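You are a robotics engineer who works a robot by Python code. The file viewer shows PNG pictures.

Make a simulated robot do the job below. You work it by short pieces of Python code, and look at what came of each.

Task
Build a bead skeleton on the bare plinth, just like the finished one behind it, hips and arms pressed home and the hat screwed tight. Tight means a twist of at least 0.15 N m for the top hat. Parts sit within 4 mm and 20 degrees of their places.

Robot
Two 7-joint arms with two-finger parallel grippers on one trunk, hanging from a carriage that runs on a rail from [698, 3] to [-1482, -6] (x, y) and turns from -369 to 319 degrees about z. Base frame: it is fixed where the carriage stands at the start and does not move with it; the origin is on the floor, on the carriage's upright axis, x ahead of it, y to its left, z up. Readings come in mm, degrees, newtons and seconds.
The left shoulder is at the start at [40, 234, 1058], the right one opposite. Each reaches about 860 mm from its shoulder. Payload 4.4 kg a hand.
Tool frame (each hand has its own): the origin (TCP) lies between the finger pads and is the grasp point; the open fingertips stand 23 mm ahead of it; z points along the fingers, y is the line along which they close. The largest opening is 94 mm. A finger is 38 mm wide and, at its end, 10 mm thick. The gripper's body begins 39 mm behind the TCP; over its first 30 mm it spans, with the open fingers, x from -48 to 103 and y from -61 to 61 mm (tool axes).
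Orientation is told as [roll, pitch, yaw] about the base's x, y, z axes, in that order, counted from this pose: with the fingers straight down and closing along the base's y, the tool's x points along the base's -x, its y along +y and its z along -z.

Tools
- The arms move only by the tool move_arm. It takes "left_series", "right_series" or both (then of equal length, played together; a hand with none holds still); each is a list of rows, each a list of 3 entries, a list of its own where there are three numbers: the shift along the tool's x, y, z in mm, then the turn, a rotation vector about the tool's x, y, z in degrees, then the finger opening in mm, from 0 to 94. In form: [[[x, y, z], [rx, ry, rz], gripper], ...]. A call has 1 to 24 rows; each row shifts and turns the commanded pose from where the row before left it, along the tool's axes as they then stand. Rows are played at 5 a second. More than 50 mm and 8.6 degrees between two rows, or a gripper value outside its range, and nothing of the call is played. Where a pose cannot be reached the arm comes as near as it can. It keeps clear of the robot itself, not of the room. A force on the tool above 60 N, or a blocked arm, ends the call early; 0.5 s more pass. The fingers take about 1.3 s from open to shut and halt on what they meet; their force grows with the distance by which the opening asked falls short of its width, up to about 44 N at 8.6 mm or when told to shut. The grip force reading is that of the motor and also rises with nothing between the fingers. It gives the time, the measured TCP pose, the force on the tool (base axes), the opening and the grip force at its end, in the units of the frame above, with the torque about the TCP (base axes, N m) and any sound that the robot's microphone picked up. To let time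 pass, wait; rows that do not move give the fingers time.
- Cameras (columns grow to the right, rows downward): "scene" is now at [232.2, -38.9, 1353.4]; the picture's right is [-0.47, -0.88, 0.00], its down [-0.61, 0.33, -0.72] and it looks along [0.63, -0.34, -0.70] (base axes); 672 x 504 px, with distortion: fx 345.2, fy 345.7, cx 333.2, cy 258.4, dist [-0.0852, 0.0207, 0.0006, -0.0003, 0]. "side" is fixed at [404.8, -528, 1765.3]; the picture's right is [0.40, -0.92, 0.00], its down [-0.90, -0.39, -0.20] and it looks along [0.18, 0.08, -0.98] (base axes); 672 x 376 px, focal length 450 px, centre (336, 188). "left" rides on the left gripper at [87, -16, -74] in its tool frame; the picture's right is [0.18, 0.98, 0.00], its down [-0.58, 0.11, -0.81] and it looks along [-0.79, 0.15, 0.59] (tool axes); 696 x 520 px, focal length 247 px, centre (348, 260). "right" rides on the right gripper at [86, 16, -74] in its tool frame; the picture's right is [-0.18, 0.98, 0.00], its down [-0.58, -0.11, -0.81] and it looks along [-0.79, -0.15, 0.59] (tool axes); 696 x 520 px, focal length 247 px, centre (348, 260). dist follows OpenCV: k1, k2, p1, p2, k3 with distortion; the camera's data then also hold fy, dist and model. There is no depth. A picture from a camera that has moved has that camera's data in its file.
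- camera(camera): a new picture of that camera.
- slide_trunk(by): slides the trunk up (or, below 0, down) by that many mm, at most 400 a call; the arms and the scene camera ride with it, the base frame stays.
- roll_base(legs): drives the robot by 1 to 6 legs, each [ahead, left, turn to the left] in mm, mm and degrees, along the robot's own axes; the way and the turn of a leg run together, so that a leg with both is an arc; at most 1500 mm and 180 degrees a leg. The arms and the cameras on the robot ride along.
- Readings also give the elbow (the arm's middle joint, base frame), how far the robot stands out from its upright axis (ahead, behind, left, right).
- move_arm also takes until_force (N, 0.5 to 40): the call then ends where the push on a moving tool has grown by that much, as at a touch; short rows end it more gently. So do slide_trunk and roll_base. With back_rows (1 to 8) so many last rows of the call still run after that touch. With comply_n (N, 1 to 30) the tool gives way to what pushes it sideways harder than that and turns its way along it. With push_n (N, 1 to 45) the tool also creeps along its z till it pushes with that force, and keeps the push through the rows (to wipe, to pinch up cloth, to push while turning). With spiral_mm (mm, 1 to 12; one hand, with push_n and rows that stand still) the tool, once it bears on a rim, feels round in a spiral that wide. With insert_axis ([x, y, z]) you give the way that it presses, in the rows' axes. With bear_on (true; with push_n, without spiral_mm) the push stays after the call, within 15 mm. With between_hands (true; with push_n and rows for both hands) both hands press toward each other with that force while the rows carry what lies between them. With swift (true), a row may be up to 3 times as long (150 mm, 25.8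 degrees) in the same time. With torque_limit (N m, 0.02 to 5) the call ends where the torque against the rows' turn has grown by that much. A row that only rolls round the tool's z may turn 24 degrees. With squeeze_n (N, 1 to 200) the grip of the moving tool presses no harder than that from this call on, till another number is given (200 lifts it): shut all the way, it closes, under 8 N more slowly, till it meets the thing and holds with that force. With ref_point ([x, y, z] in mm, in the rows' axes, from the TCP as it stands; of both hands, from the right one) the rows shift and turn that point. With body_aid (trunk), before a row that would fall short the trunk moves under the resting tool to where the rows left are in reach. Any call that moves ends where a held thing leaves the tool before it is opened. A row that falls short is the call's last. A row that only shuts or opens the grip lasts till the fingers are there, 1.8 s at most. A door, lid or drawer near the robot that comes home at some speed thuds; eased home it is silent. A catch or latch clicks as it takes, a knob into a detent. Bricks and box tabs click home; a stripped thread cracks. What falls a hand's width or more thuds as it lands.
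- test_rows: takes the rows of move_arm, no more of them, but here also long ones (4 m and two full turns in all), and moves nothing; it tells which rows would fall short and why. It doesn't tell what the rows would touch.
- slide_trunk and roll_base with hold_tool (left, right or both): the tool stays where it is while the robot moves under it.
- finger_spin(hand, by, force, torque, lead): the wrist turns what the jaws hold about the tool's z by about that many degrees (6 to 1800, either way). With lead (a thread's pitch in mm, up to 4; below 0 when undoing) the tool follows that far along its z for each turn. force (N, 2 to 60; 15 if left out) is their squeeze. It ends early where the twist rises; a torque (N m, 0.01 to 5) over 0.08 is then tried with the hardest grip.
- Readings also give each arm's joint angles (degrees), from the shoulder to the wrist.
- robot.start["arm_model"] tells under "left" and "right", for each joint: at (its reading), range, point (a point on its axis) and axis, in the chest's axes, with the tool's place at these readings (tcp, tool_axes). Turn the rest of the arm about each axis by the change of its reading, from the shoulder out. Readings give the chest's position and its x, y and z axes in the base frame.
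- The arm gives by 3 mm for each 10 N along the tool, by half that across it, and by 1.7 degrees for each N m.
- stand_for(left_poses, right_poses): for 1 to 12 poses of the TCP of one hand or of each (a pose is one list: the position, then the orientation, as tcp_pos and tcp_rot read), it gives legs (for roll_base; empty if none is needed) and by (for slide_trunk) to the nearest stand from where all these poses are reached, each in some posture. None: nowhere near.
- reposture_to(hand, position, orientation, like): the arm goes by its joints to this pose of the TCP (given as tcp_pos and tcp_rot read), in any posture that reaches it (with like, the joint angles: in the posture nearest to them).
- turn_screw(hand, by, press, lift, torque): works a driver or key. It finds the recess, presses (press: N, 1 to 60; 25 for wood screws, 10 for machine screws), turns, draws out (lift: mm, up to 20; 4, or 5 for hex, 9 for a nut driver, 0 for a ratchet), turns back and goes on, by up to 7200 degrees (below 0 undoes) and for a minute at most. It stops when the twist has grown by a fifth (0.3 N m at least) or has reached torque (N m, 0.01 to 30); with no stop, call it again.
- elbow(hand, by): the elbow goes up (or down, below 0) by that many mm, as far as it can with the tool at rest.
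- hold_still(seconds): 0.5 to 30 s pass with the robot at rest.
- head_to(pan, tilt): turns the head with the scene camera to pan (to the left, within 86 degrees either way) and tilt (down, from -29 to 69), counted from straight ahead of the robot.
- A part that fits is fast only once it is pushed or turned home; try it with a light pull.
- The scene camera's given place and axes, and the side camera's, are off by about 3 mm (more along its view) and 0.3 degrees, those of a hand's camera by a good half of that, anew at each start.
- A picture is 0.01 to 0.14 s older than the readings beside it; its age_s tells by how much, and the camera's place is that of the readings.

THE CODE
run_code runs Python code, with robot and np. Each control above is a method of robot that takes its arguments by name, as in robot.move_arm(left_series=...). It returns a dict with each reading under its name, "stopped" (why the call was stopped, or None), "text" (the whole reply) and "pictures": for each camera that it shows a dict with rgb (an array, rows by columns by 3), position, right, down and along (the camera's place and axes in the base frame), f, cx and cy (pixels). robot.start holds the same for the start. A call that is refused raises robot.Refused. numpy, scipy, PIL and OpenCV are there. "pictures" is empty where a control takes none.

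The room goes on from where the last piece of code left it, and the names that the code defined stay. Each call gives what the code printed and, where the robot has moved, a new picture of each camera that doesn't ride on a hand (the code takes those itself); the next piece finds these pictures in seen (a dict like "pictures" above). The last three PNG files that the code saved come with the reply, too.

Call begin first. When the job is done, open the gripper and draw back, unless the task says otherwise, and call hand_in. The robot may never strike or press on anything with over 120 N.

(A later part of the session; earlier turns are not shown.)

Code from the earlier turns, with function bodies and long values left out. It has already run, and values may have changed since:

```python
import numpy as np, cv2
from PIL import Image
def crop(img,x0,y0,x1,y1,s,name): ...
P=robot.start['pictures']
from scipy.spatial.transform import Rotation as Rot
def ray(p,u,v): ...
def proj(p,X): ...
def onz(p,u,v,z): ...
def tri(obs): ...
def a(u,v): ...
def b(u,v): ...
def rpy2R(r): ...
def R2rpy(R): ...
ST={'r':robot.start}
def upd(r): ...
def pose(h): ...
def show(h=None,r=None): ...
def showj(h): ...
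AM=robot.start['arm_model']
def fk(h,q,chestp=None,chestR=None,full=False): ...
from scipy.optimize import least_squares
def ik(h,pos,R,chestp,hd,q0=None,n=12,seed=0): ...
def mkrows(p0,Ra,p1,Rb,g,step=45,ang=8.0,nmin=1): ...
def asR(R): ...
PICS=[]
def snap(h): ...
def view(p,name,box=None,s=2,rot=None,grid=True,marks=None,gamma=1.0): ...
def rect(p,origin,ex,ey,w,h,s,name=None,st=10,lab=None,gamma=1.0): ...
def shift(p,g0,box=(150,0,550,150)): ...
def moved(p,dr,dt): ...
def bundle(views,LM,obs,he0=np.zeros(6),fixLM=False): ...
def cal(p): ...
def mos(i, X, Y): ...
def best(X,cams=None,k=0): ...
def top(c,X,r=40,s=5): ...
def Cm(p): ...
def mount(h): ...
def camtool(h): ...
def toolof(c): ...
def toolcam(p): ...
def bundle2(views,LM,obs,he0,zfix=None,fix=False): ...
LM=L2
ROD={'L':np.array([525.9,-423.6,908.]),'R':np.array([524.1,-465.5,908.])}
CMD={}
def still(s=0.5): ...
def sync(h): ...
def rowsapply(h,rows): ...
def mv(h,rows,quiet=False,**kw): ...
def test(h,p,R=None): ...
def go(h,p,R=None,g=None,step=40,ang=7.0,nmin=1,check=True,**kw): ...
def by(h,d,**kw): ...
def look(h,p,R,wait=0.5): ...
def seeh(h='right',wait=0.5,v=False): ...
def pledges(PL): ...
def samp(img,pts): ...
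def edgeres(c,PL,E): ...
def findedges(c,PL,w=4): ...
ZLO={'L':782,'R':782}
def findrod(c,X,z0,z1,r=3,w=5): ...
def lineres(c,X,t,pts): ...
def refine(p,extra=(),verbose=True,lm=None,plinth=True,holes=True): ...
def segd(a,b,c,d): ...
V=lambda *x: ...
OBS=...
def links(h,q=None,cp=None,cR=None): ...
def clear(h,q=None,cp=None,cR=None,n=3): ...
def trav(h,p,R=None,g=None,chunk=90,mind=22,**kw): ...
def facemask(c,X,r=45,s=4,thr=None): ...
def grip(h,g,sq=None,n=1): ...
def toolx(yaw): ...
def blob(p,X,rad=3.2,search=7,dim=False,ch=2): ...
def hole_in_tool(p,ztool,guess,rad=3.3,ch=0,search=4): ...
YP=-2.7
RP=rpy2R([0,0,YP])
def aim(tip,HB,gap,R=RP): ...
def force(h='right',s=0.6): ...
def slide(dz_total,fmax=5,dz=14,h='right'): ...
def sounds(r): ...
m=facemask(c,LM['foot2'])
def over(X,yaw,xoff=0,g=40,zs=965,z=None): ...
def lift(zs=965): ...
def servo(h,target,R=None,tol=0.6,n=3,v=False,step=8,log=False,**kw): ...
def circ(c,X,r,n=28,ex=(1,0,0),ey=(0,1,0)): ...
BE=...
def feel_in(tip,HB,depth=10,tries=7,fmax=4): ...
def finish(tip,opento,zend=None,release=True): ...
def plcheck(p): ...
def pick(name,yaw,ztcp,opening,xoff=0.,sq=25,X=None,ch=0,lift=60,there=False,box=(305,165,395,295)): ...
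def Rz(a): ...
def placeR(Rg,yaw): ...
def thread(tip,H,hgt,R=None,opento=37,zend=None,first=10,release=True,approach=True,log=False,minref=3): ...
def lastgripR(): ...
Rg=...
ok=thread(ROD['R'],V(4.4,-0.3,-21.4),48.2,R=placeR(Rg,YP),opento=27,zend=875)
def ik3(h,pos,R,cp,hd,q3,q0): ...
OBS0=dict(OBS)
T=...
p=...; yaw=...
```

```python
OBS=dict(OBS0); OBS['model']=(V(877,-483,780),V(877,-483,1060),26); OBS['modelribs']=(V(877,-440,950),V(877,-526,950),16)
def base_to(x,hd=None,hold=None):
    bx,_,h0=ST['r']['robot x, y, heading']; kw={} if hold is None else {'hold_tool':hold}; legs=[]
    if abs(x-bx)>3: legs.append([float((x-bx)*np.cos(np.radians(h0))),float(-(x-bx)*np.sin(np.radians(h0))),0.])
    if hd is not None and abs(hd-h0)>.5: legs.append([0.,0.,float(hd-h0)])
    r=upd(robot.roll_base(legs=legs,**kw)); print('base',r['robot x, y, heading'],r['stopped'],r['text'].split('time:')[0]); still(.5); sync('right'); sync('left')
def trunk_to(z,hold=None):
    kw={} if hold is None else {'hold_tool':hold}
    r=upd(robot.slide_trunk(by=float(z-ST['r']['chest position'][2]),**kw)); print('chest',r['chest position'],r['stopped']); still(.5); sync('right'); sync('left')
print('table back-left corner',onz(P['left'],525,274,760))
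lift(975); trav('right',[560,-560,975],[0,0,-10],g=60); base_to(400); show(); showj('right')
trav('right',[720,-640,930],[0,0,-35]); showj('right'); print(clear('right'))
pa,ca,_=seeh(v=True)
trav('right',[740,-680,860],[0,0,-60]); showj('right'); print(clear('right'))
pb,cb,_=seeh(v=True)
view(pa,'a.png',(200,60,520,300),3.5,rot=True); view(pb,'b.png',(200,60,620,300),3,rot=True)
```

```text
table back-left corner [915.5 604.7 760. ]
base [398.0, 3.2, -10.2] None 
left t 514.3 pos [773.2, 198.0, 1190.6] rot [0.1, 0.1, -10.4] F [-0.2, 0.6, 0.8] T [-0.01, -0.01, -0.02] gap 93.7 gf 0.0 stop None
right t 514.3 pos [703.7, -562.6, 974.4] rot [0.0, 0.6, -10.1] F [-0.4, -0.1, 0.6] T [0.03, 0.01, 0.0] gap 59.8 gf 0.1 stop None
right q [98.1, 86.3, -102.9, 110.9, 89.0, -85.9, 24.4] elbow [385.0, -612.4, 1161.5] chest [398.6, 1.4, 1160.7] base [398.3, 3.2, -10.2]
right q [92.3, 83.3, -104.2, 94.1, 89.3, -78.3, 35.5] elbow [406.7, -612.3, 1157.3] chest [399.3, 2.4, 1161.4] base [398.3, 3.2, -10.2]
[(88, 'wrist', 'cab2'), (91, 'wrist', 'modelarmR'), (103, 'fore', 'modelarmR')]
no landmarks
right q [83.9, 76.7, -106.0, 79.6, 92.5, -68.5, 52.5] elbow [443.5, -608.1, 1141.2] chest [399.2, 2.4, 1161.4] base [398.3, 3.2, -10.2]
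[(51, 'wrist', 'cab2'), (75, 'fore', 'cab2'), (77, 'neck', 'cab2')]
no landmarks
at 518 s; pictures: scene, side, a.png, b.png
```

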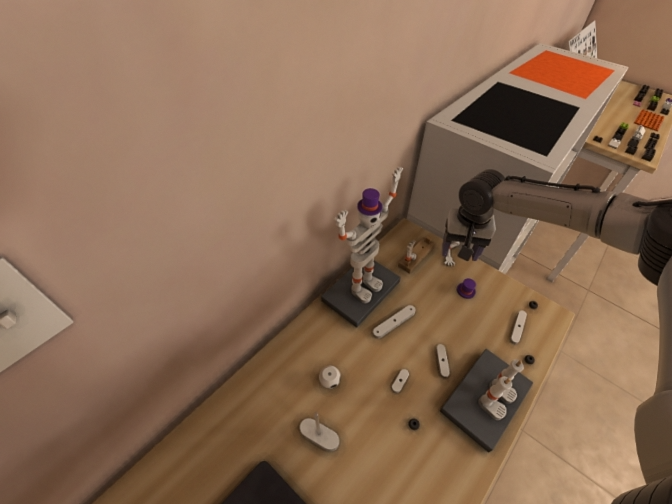

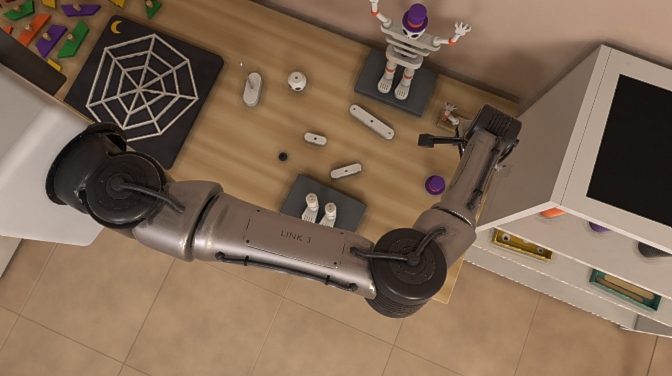

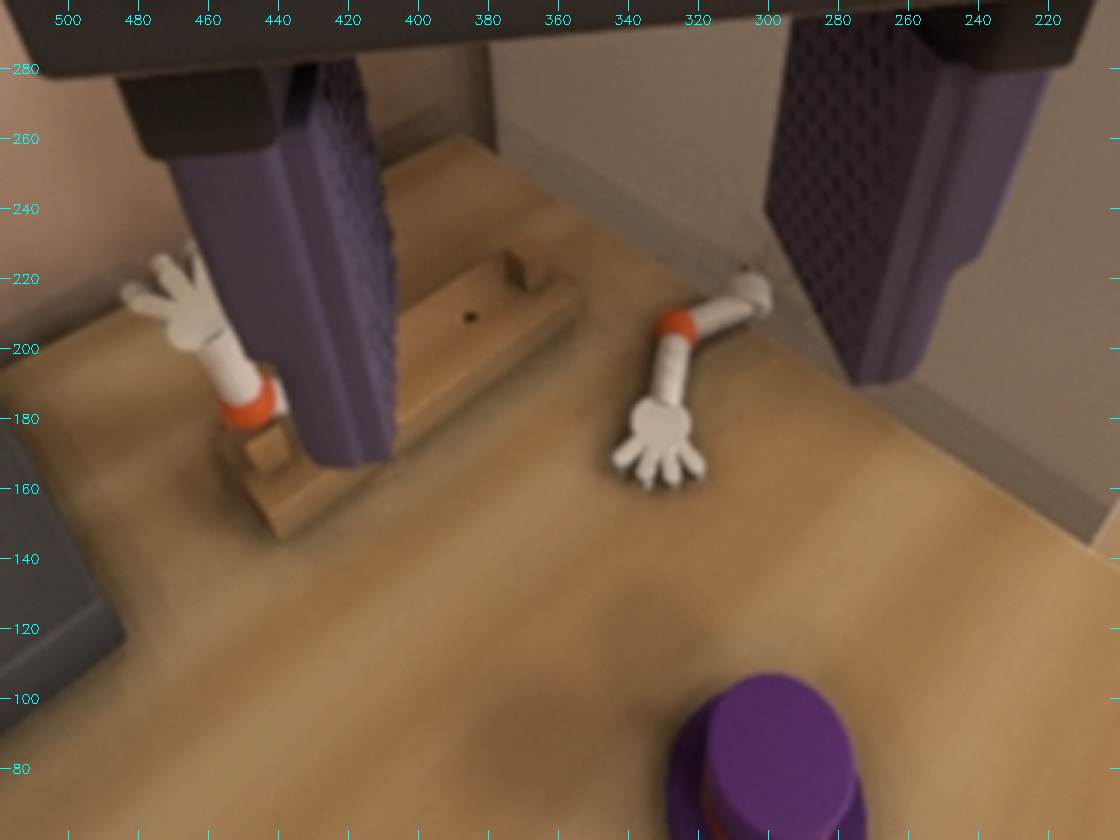

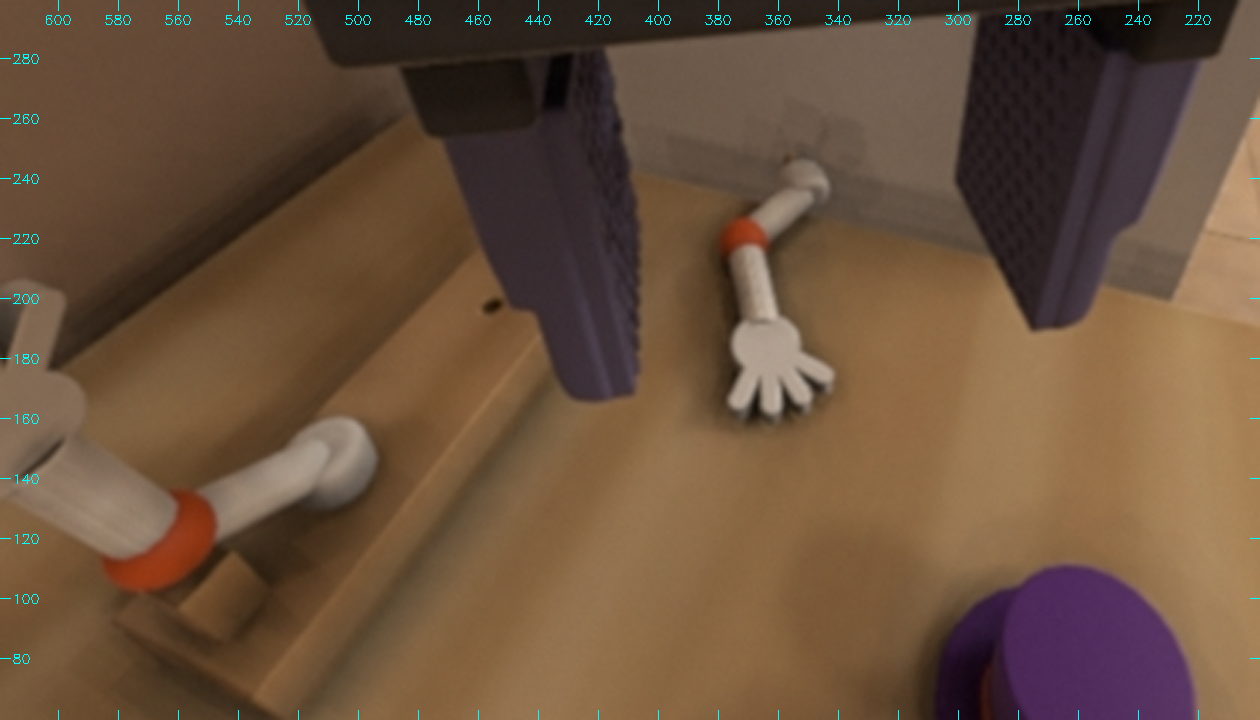

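```python
trav('right',[770,-700,870],[0,0,-10]); print(clear('right')); pc,cc_,_=seeh(v=True)
trav('right',[775,-690,880],[0,0,35]); print(clear('right')); pd,cd,_=seeh(v=True)
AV=[ca,cb,cc_,cd]
ims=[rect(c,[0,0,767],[0,-1,0],[1,0,0],(680,800),(740,815),5.8) for c in AV]
Image.fromarray(np.vstack([np.hstack(ims[:2]),np.hstack(ims[2:])])).save('a.png')
view(pd,'b.png',(100,0,620,300),2.6,rot=True)
```

```text
least clearance (31, 'wrist', 'cab2')
[(31, 'wrist', 'cab2'), (55, 'fore', 'cab2'), (57, 'neck', 'cab2')]
no landmarks
least clearance (33, 'wrist', 'cab2')
[(36, 'wrist', 'cab2'), (58, 'cam', 'cab1'), (60, 'fore', 'cab2')]
refine 4 holes 0 [0, 0] corr [ 0.3 -2.2  1.   0.  -0.5  0.1] rms 0.39
at 524 s; pictures: scene, side, a.png, b.png
```

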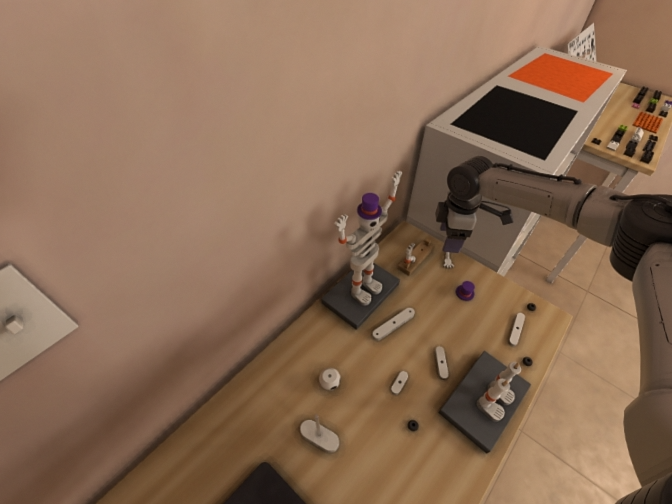

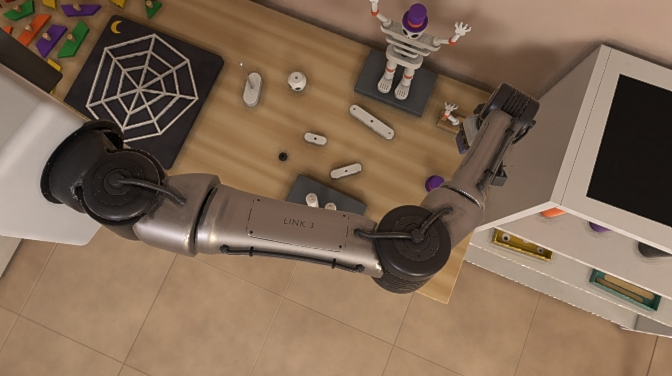

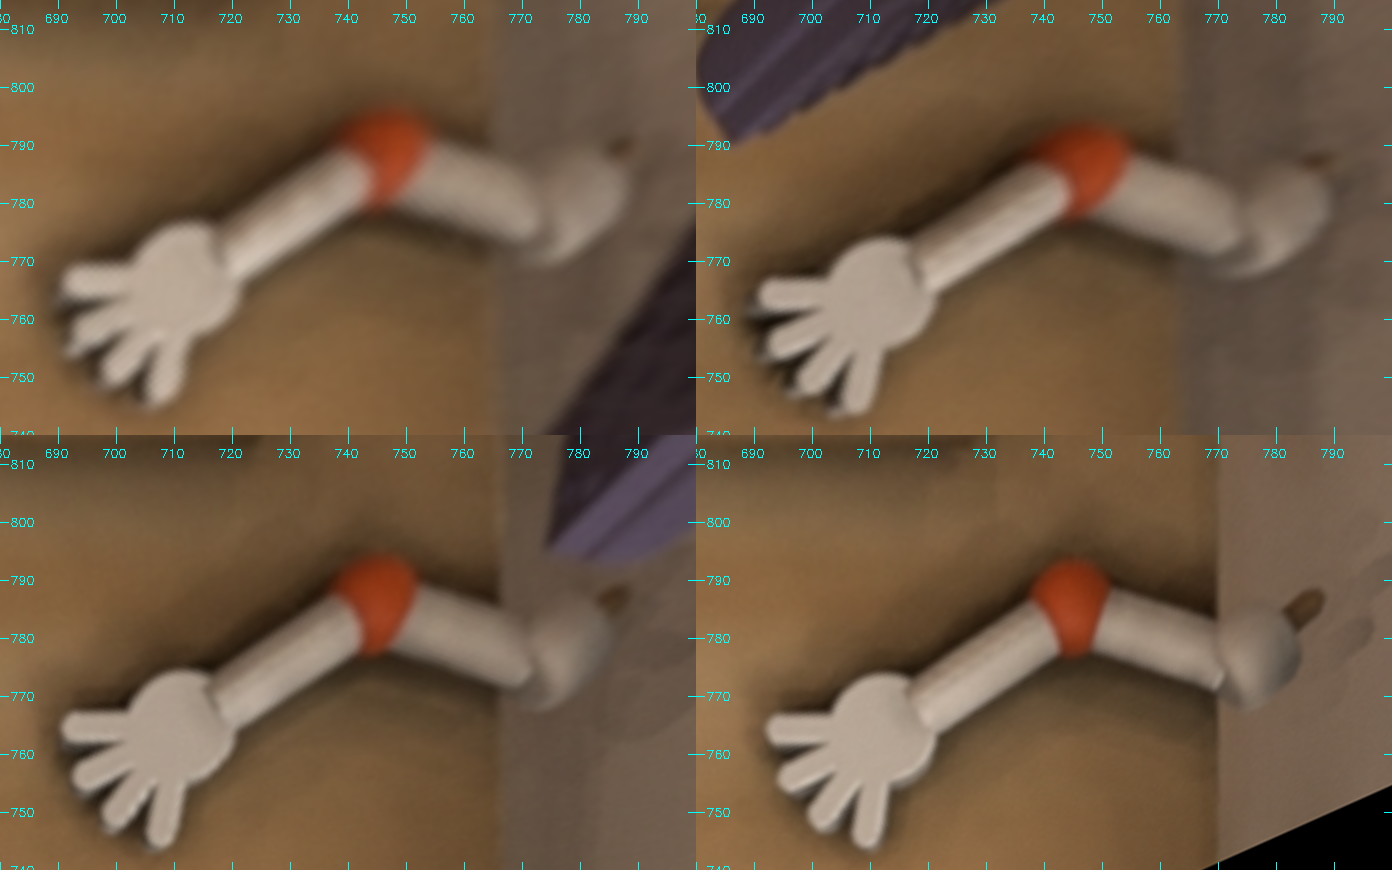

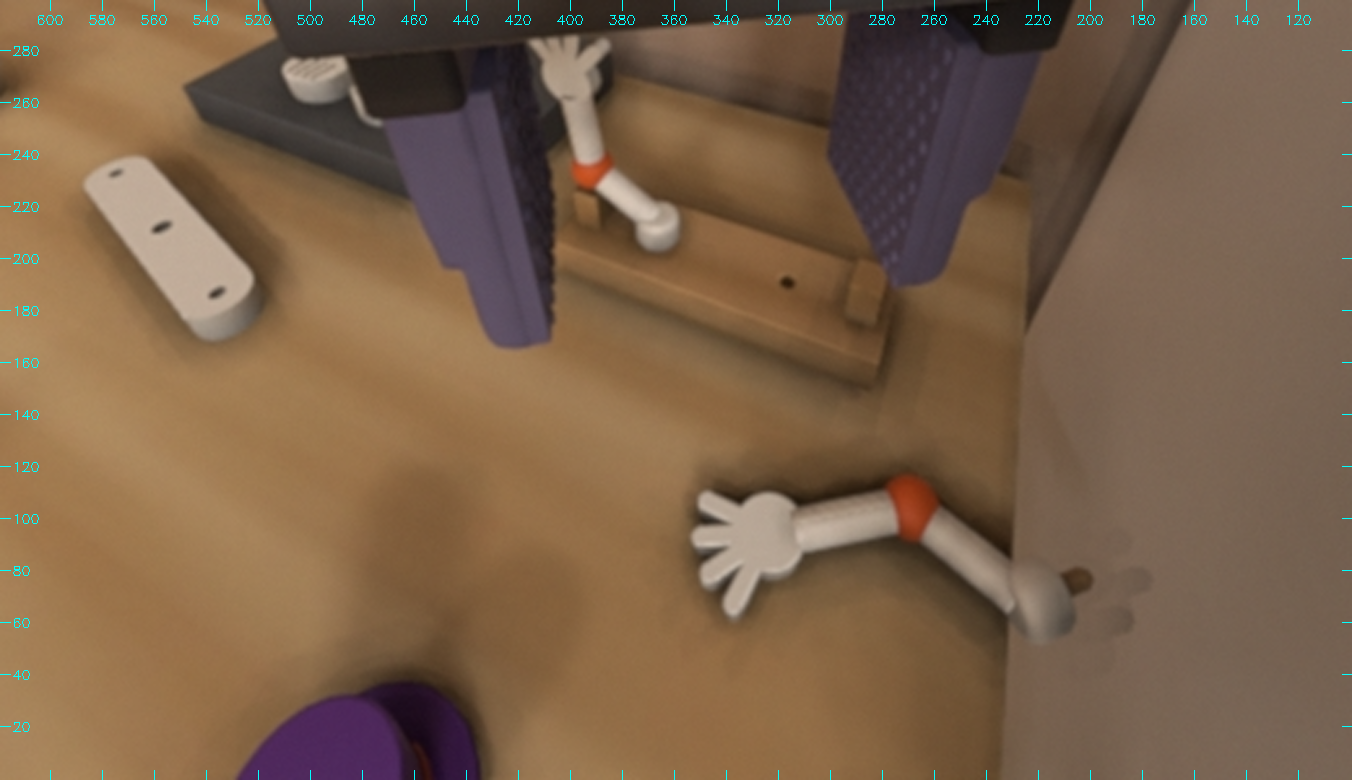

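```python
ARM2={'palm':V(764.5,-711,767),'elbow':V(786,-744.5,767),'hub':V(776,-776.5,767)}
trav('right',[720,-620,940],[0,0,0]); trav('right',[700,-500,965],[0,0,0]); base_to(340)
trav('right',[740,-300,930],[0,0,0],g=62); trav('right',[780,-268,860],[0,0,0]); showj('right')
ps,cs_,_=seeh(v=True)
X=LM['skull']
i1=rect(cs_,[X[0],X[1],783],[0,-1,0],[1,0,0],(-35,35),(-35,35),8)
c=proj(cs_,X-[0,0,20]); i2=view(ps,None,(c[0]-40,c[1]-40,c[0]+40,c[1]+40),7,rot=True)
Image.fromarray(np.hstack([i1[:560,:560],i2[:560]])).save('a.png')
```

```text
base [340.5, 4.3, -10.3] None 
right q [74.7, 43.2, -94.4, 107.9, 74.8, -79.7, 56.3] elbow [575.1, -514.5, 1088.9] chest [341.3, 2.0, 1167.9] base [340.2, 4.3, -10.3]
refine 4 holes 0 [0, 0] corr [-0.1 -0.9  0.2  0.6  0.6 -0.4] rms 0.48
at 534 s; pictures: scene, side, a.png
```

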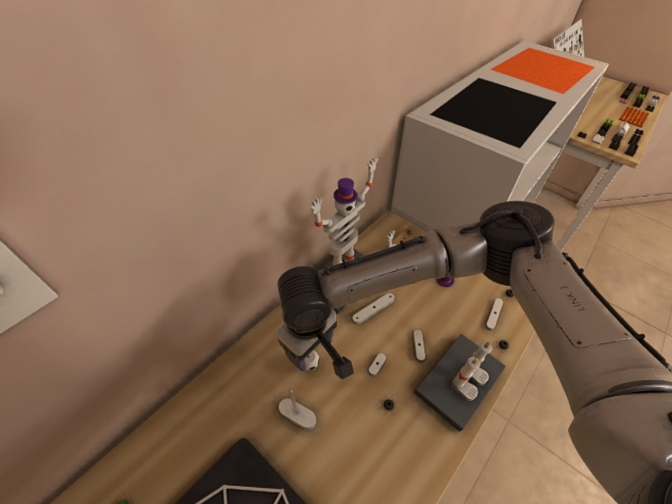

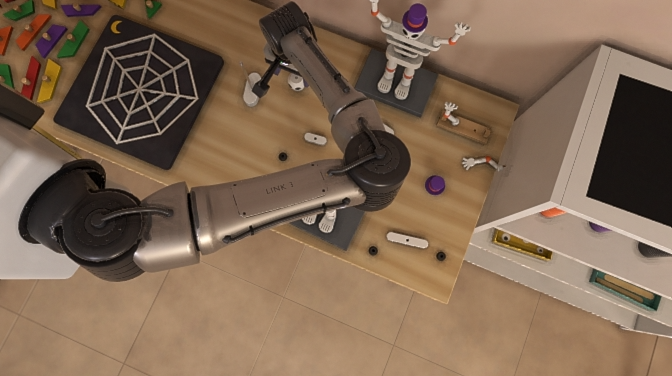

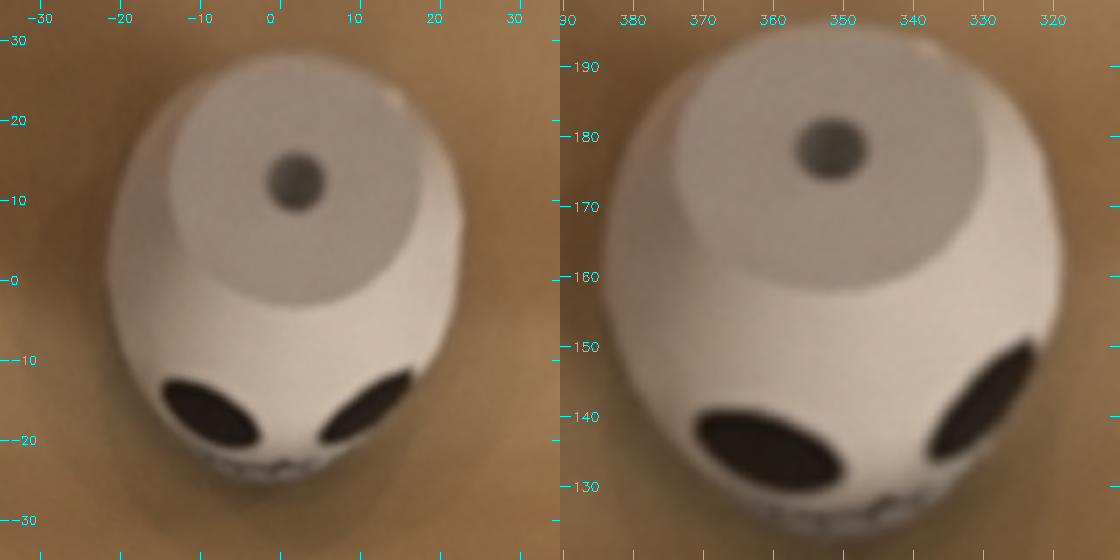

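```python
def put(name,H,xy,yaw,ztop,opento,zs=965,Rg=None):
    """set the held part down on the table with its hole at xy"""
    R=rpy2R([0,0,yaw]) if Rg is None else placeR(Rg,yaw); T=V(xy[0],xy[1],ztop)-R@H
    trav('right',[T[0],T[1],zs],R); trav('right',T+[0,0,25],R); servo('right',T+[0,0,6],R,n=1)
    r=by('right',[0,0,-12],step=.8,until_force=2.5,quiet=True); p,c,(tp,tR)=seeh(); X=tp+tR@H; print('set down at',X,r['stopped'] is not None)
    if abs(X[2]-ztop)>2.5: raise RuntimeError('not down')
    grip('right',opento); still(.3); by('right',[0,0,45],step=8); p,c,_=seeh(); X[2]=ztop
    o=blob(c,X,search=5,dim=True,ch=0); Xs=onz(c,*o[0],ztop); print(name,'now at',Xs,'nref',c['nref'])
    Image.fromarray(top(c,Xs,45,4)).save('b.png'); return Xs,c
H=pick('skull',3,790,60,xoff=-2,sq=20); Rg=lastgripR()
lift(950); Xs,c=put('skull',H,(690,-570),YP,800.4,56,zs=950,Rg=Rg); LM['skull']=Xs
```

```text
servo 1 at [ 787.5 -267.7  834.9] err [-1.  -0.  -3.5] rot [-0.   0.2  3.3] nref 3.0
hole from hover [0. 0. 0.]
servo 3 at [ 787.1 -267.3  791.6] err [-0.7 -0.4 -1.6] rot [0.  0.2 3.2] nref 1.0
right t 544.7 pos [787.0, -268.1, 791.5] rot [0.0, 0.2, 3.3] F [-0.3, -0.1, -0.3] T [0.01, -0.03, 0.0] gap 41.2 gf 17.0 stop None
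expected [ 2.7 -0.4 -8.8] [ 2.7 -0.4 -8.8] 1.0 seen [ 2.6  0.  -8.8] [ 2.4 -1.4 -8.8] gap 41.2
H [ 2.7 -0.2 -8.8]
Traceback (most recent call last):
  File "code51", line 12, in <module>
    lift(950); Xs,c=put('skull',H,(690,-570),YP,800.4,56,zs=950,Rg=Rg); LM['skull']=Xs
                    ~~~^^^^^^^^^^^^^^^^^^^^^^^^^^^^^^^^^^^^^^^^^^^^^^^
  File "code51", line 5, in put
    trav('right',[T[0],T[1],zs],R); trav('right',T+[0,0,25],R); servo('right',T+[0,0,6],R,n=1)
    ~~~~^^^^^^^^^^^^^^^^^^^^^^^^^^
  File "code23", line 13, in trav
    if i<n and c[0]<last and 2*c[0]-last<mind: raise RuntimeError(f'clearance {c} at {CMD[h][0]}')
                                               ^^^^^^^^^^^^^^^^^^^^^^^^^^^^^^^^^^^^^^^^^^^^^^^^^^^
RuntimeError: clearance (41, 'wrist', 'modelarmL') at [ 763.8 -343.1  950. ]
at 550 s; pictures: scene, side, a.png
```

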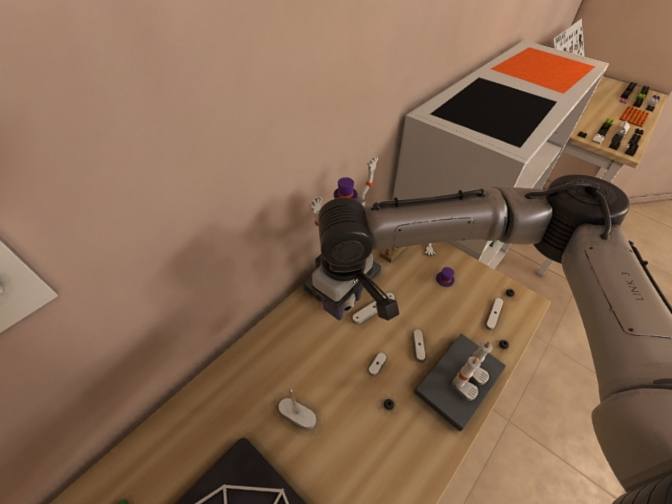

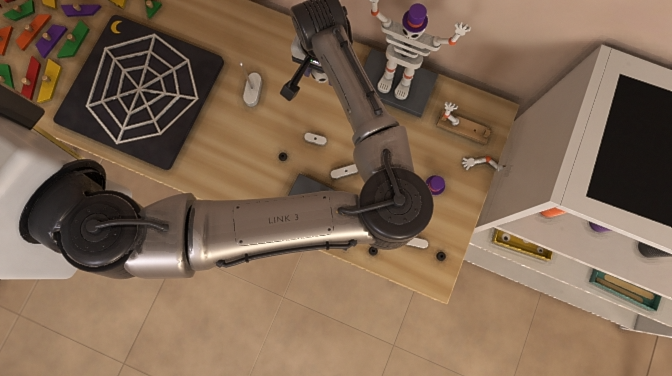

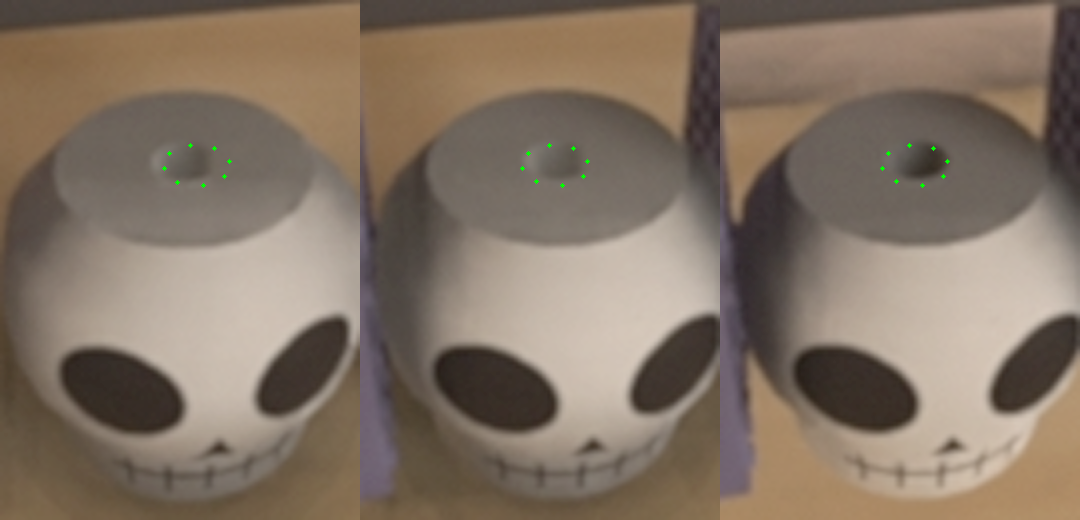

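```python
trav('right',[705,-370,950]); Xs,c=put('skull',H,(690,-570),YP,800.4,56,zs=950,Rg=Rg); LM['skull']=Xs
lift(900); trav('right',[650,-480,900],[0,0,-30],g=40); base_to(300); showj('right')
over(LM['rib_m'],-50,0,g=40,zs=900); showj('right'); p,c,_=seeh(v=True); m=facemask(c,LM['rib_m']); print(m); yaw=m[1]-180
assert abs(yaw+50)<4
H=pick('rib_m',yaw,785,40,sq=25,box=(305,140,395,270)); Rg=lastgripR()
```

```text
servo 1 at [ 692.1 -568.1  800.4] err [ 0.5 -1.8 -2.8] rot [ 0.3  0.3 -2.6] nref 2.0
set down at [ 689.6 -569.8  798.7] True
Traceback (most recent call last):
  File "code52", line 2, in <module>
    trav('right',[705,-370,950]); Xs,c=put('skull',H,(690,-570),YP,800.4,56,zs=950,Rg=Rg); LM['skull']=Xs
                                       ~~~^^^^^^^^^^^^^^^^^^^^^^^^^^^^^^^^^^^^^^^^^^^^^^^
  File "code51", line 8, in put
    grip('right',opento); still(.3); by('right',[0,0,45],step=8); p,c,_=seeh(); X[2]=ztop
                          ~~~~~^^^^
  File "code19", line 4, in still
    def still(s=0.5): return upd(robot.hold_still(seconds=s))
                                 ~~~~~~~~~~~~~~~~^^^^^^^^^^^
Refused: 0.3 is not a number from 0.5 to 30
at 563 s; pictures: scene, side
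```

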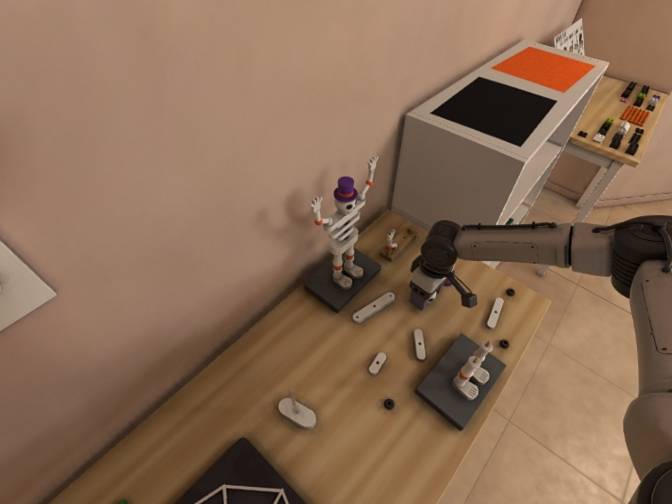

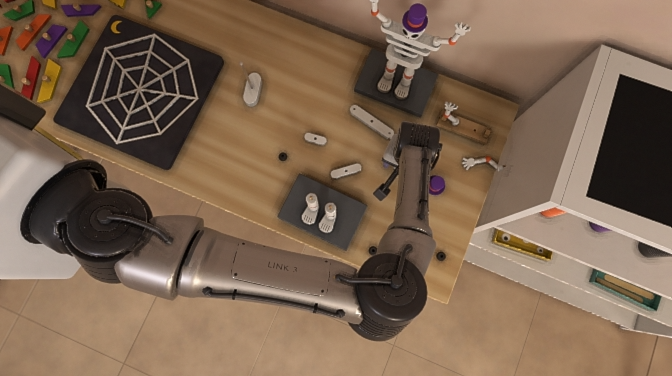

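```python
def still(s=0.5): return upd(robot.hold_still(seconds=max(s,.5)))
by('right',[0,0,50],step=8); p,c,_=seeh(); o=blob(c,V(689.6,-569.8,800.4),search=5,dim=True,ch=0); LM['skull']=onz(c,*o[0],800.4); print(LM['skull'],c['nref'])
lift(965); base_to(300); showj('right')
over(LM['rib_m'],-50,0,g=40); showj('right'); p,c,_=seeh(v=True); m=facemask(c,LM['rib_m']); print(m); yaw=m[1]-180
assert abs(yaw+50)<4
H=pick('rib_m',yaw,785,40,sq=25,box=(305,140,395,270)); Rg=lastgripR()
```

```text
[ 688.6 -569.7  800.4] 2.0
base [300.0, 0.4, -10.1] None 
right q [80.2, 79.6, -84.8, 102.1, 87.7, -86.2, 14.9] elbow [329.5, -609.0, 1150.9] chest [299.7, 0.5, 1164.5] base [299.9, 0.4, -10.1]
Traceback (most recent call last):
  File "code53", line 5, in <module>
    over(LM['rib_m'],-50,0,g=40); showj('right'); p,c,_=seeh(v=True); m=facemask(c,LM['rib_m']); print(m); yaw=m[1]-180
    ~~~~^^^^^^^^^^^^^^^^^^^^^^^^
  File "code33", line 19, in over
    trav('right',[g0[0],g0[1],zs],[0,0,yaw],g=g); trav('right',[g0[0],g0[1],X[2]+23+20 if z is None else z],[0,0,yaw])
                                                  ~~~~^^^^^^^^^^^^^^^^^^^^^^^^^^^^^^^^^^^^^^^^^^^^^^^^^^^^^^^^^^^^^^^^
  File "code23", line 13, in trav
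    if i<n and c[0]<last and 2*c[0]-last<mind: raise RuntimeError(f'clearance {c} at {CMD[h][0]}')
                                               ^^^^^^^^^^^^^^^^^^^^^^^^^^^^^^^^^^^^^^^^^^^^^^^^^^^
RuntimeError: clearance (68, 'cam', 'rodL') at [ 632.9 -456.3  889. ]
at 572 s; pictures: scene, side
```

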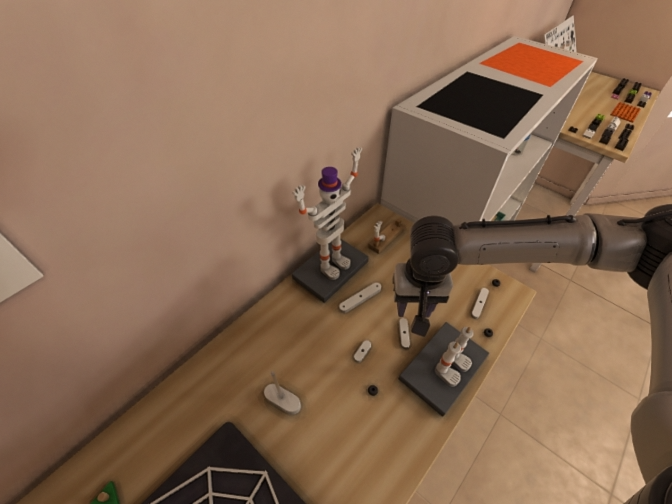

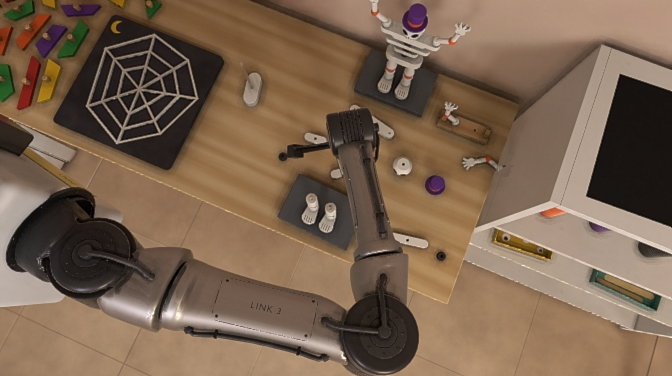

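```python
def trav(h,p,R=None,g=None,chunk=80,mind=18,**kw):
    p=np.array(p,float); p0,Ra=CMD[h]; Rb=Ra if R is None else asR(R)
    t=test(h,p,Rb)
    if 'every row is in reach' not in t: raise RuntimeError(t)
    rv=Rot.from_matrix(Ra.T@Rb).as_rotvec(); n=int(max(1,np.ceil(np.linalg.norm(p-p0)/chunk),np.ceil(np.degrees(np.linalg.norm(rv))/30)))
    lo=None; at=lambda f:(p0+(p-p0)*f,Ra@Rot.from_rotvec(rv*f).as_matrix())
    for i in range(1,n+1):
        q=np.array(ST['r'][h+'_joint angles']); cp=np.array(ST['r']['chest position']); hd=ST['r']['robot x, y, heading'][2]; now=clear(h)[0][0]
        for f in ((i-.5)/n,i/n):
            qn=ik3(h,*at(f),cp,hd,q[2],q)
            if qn is None: continue
            c=clear(h,qn,cp,Rz(hd))[0]
            if c[0]<mind and c[0]<now-1: raise RuntimeError(f'clearance would be {c} at {at(f)[0]}')
        r=go(h,*at(i/n),g=g,check=False,**kw)
        if r['stopped']: raise RuntimeError('stopped '+r['stopped'])
        c=clear(h)[0]; lo=c if lo is None or c<lo else lo
    if lo[0]<40: print('least clearance',lo)
    return r
X=LM['rib_m']; trav('right',[X[0],X[1],813],[0,0,-50]); p,c,_=seeh(v=True); m=facemask(c,X); print(m); yaw=m[1]-180
assert abs(yaw+50)<4
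H=pick('rib_m',yaw,785,40,sq=25,box=(305,140,395,270)); Rg=lastgripR()
```

```text
refine 5 holes [ 0  0  0 16] [0, 0] corr [-1.1 -0.2  0.5  1.1  0.1  0.9] rms 1.14
(array([-0.3,  0.4]), np.float64(129.70670373100964), array([17.2, 68. ]))
servo 1 at [ 633.6 -456.7  802.7] err [-0.6  0.4 -1.8] rot [  0.2  -0.3 -50.4] nref 5.5
hole from hover [-0.1  0.5  0. ]
servo 1 at [ 633.5 -456.9  786.5] err [-0.6  0.6 -1.5] rot [  0.2  -0.4 -50.4] nref 4.4
right t 581.2 pos [633.3, -456.0, 788.0] rot [0.0, -0.3, -50.4] F [0.6, -0.3, 0.3] T [0.01, 0.02, 0.02] gap 16.4 gf 25.5 stop None
expected [ 1.  -0.1 16.5] [ 1.  -0.1 16.5] 4.4 seen [ 1.6  0.1 16.5] [ 0.5  1.8 16.5] gap 16.4
H [ 1.  -0.2 16.5]
at 584 s; pictures: scene, side, a.png
```

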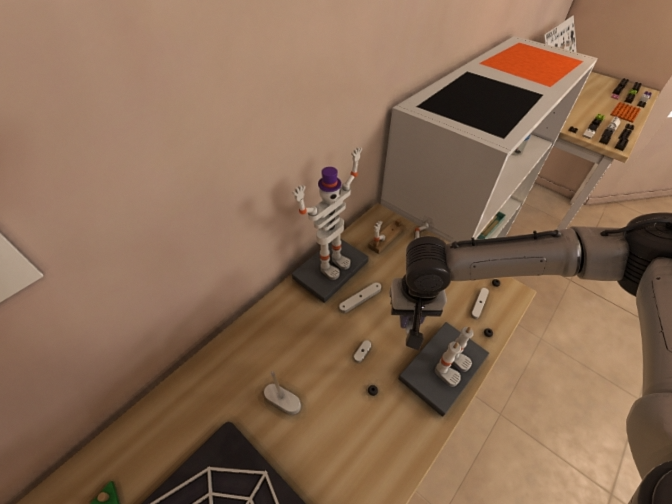

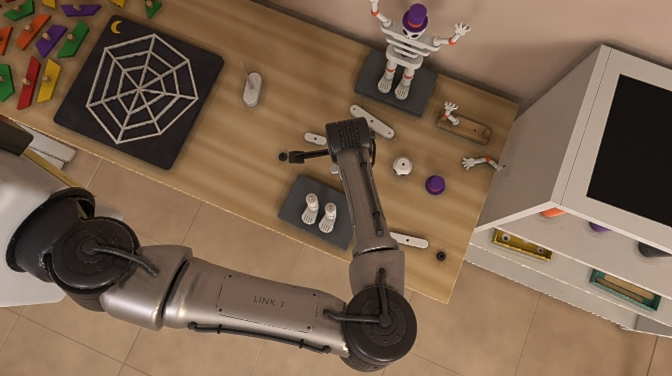

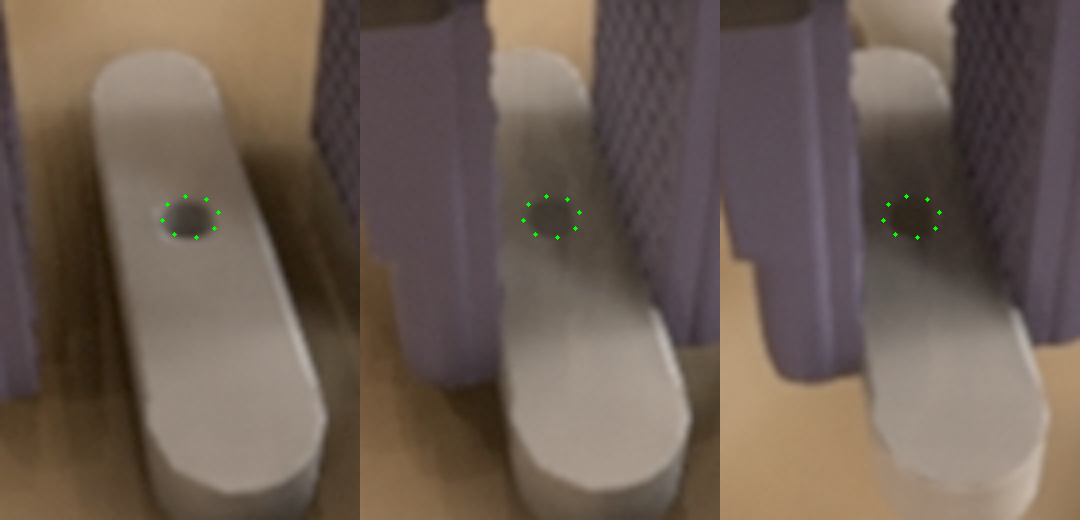

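```python
lift(950); LM['rib_m'],c=put('rib_m',H,(612,-705),-90,770,36,zs=950,Rg=Rg); showj('right'); print(facemask(c,LM['rib_m']))
lift(950); trav('right',[650,-520,950]); over(LM['rib_s'],-83,0,g=40,zs=950); p,c,_=seeh(); m=facemask(c,LM['rib_s']); print(m); yaw=m[1]-180
assert abs(yaw+83)<5
H=pick('rib_s',yaw,785,40,sq=25,box=(305,140,395,270)); Rg=lastgripR()
lift(950); LM['rib_s'],c=put('rib_s',H,(610,-610),-90,770,36,zs=950,Rg=Rg); print(facemask(c,LM['rib_s']))
```

```text
least clearance (28, 'wrist', 'cab1')
servo 1 at [ 613.7 -706.1  794.8] err [-1.5  0.1 -2.3] rot [  0.   -0.5 -89.6] nref 1.0
set down at [ 614.1 -705.6  771.3] True
rib_m now at [ 613.  -705.6  770. ] nref 1.0
right q [64.5, 78.7, -87.2, 76.8, 89.7, -67.1, 77.6] elbow [328.6, -610.4, 1122.2] chest [300.3, 1.6, 1165.8] base [299.8, 0.4, -10.1]
(array([-0.1, -0.1]), np.float64(89.66842814899242), array([17.6, 69.2]))
least clearance (31, 'wrist', 'cab1')
(array([-0.3,  0.3]), np.float64(97.09803128641826), array([17.3, 49.1]))
servo 1 at [ 675.3 -362.3  802.2] err [ 0.4  1.1 -1.1] rot [ -0.1   0.4 -82.7] nref 2.1
hole from hover [ 0.6 -0.2  0. ]
servo 2 at [ 676.  -362.   786.4] err [-0.3  0.7 -1.4] rot [  0.2  -0.1 -82.8] nref 2.0
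right t 616.1 pos [676.0, -361.4, 787.2] rot [0.1, -0.1, -82.9] F [-0.1, -0.5, 0.5] T [0.0, -0.02, 0.01] gap 16.9 gf 25.7 stop None
expected [ 0.8 -0.3 16.3] [ 0.7 -0.3 16.2] 2.0 seen [ 0.9  0.3 16.3] [ 0.7 -0.1 16.2] gap 16.9
H [ 0.7 -0.2 16.2]
servo 1 at [ 609.7 -612.4  794.3] err [ 0.4  1.8 -2.1] rot [  0.3   0.  -90.2] nref 3.0
set down at [ 610.1 -611.   770.4] True
rib_s now at [ 609.1 -610.4  770. ] nref 3.3
(array([-0.1, -0.1]), np.float64(88.52472787001157), array([17.1, 48.7]))
at 635 s; pictures: scene, side, a.png, b.png
```

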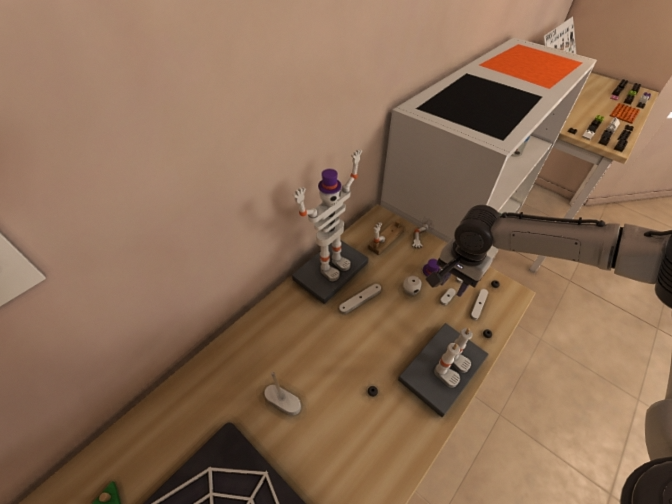

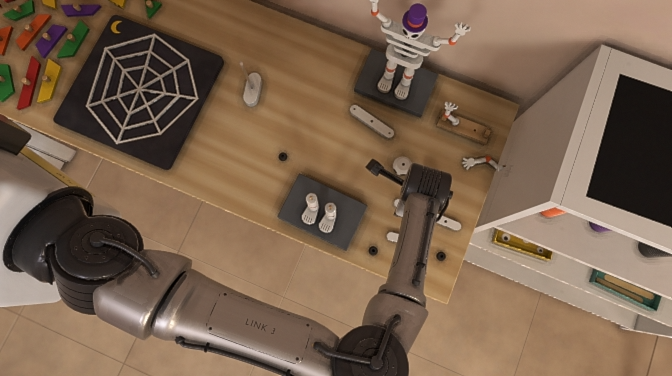

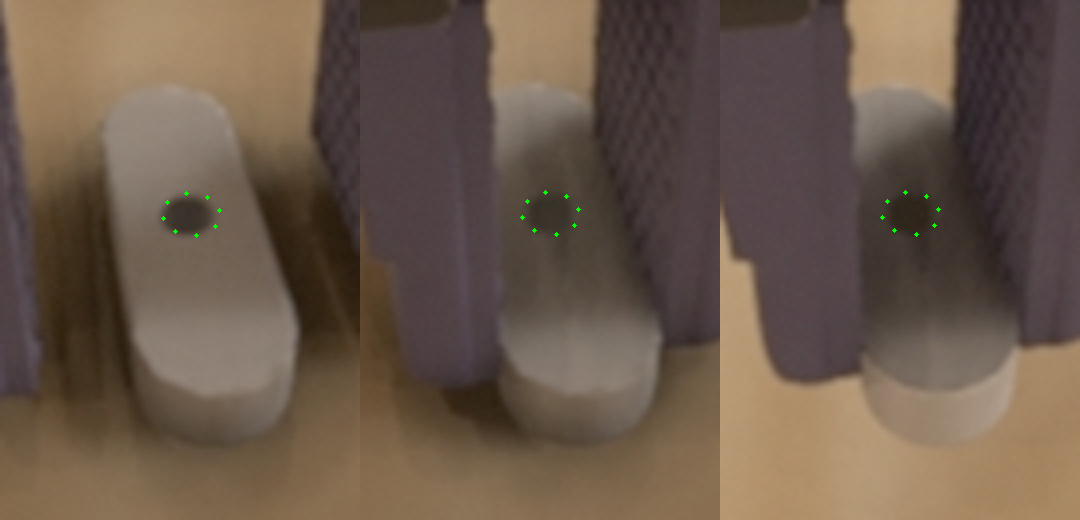

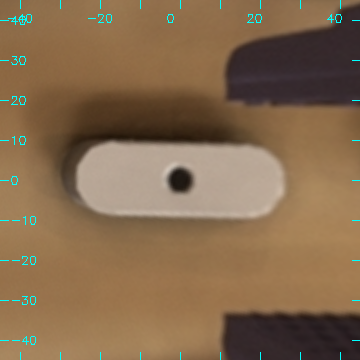

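```python
lift(950); trav('right',[660,-480,950],[0,0,-50]); X=BE['black1']; X[2]=773
over(X,-20,0,g=38,zs=950); showj('right')
H=pick('black1',-20,784.6,38,sq=20,X=X); Rg=lastgripR()
lift(965); trav('right',[620,-480,965]); BE['black1'],c=put('black1',H,(485,-660),0,773,32,zs=965,Rg=Rg); showj('right')
TALL={'spine':(V(525,-444.8,900),V(525,-444.8,1040),12),'ribs':(V(527,-405,975),V(523,-485,975),14),'hips':(V(526,-422,900),V(524,-468,900),20)}
OBS.update(TALL)
for bx,hd,cz in [(300,-10,1165),(340,-10,1220),(340,0,1220),(380,0,1260)]:
    print(bx,hd,cz,[clear('right',q,V(bx,0,cz),Rz(hd),n=2) if q is not None else None for q in [ik3('right',V(765,-466,785),rpy2R([0,0,-103]),[bx,0,cz],hd,q3,np.array([85,55,q3,100,85,-65,140.])) for q3 in(-85,-110)]])
for k in TALL: del OBS[k]
```

```text
right q [54.1, 59.2, -83.0, 128.2, 60.5, -82.4, 79.3] elbow [415.3, -570.5, 1036.9] chest [300.5, 1.7, 1162.0] base [299.8, 0.4, -10.1]
servo 1 at [ 606.9 -310.3  805.3] err [ 0.6  1.  -1.3] rot [  0.2   0.1 -20.2] nref 4.1
hole from hover [ 1.5 -1.   0. ]
servo 3 at [ 608.6 -309.9  783.9] err [-1.2  0.7  0.7] rot [  0.3   0.1 -20.2] nref 2.1
right t 651.6 pos [607.7, -310.0, 785.3] rot [0.3, 0.2, -20.3] F [0.2, 0.7, -0.1] T [-0.01, -0.02, 0.02] gap 17.7 gf 16.6 stop None
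expected [ 1.3  0.2 10.9] [ 1.3  0.2 10.8] 2.3 seen [-0.6  0.7 10.9] [-0.8 -0.7 10.8] gap 17.7
H [ 1.3 -0.2 10.8]
servo 1 at [ 484.4 -660.3  790.7] err [ 1.9  0.5 -0.8] rot [0.3 0.  0.2] nref 1.6
set down at [ 484.1 -662.3  772.2] True
Traceback (most recent call last):
  File "code56", line 5, in <module>
    lift(965); trav('right',[620,-480,965]); BE['black1'],c=put('black1',H,(485,-660),0,773,32,zs=965,Rg=Rg); showj('right')
                                                            ~~~^^^^^^^^^^^^^^^^^^^^^^^^^^^^^^^^^^^^^^^^^^^^^
  File "code51", line 9, in put
    o=blob(c,X,search=5,dim=True,ch=0); Xs=onz(c,*o[0],ztop); print(name,'now at',Xs,'nref',c['nref'])
                                                  ~^^^
TypeError: 'NoneType' object is not subscriptable
at 671 s; pictures: scene, side, a.png
```

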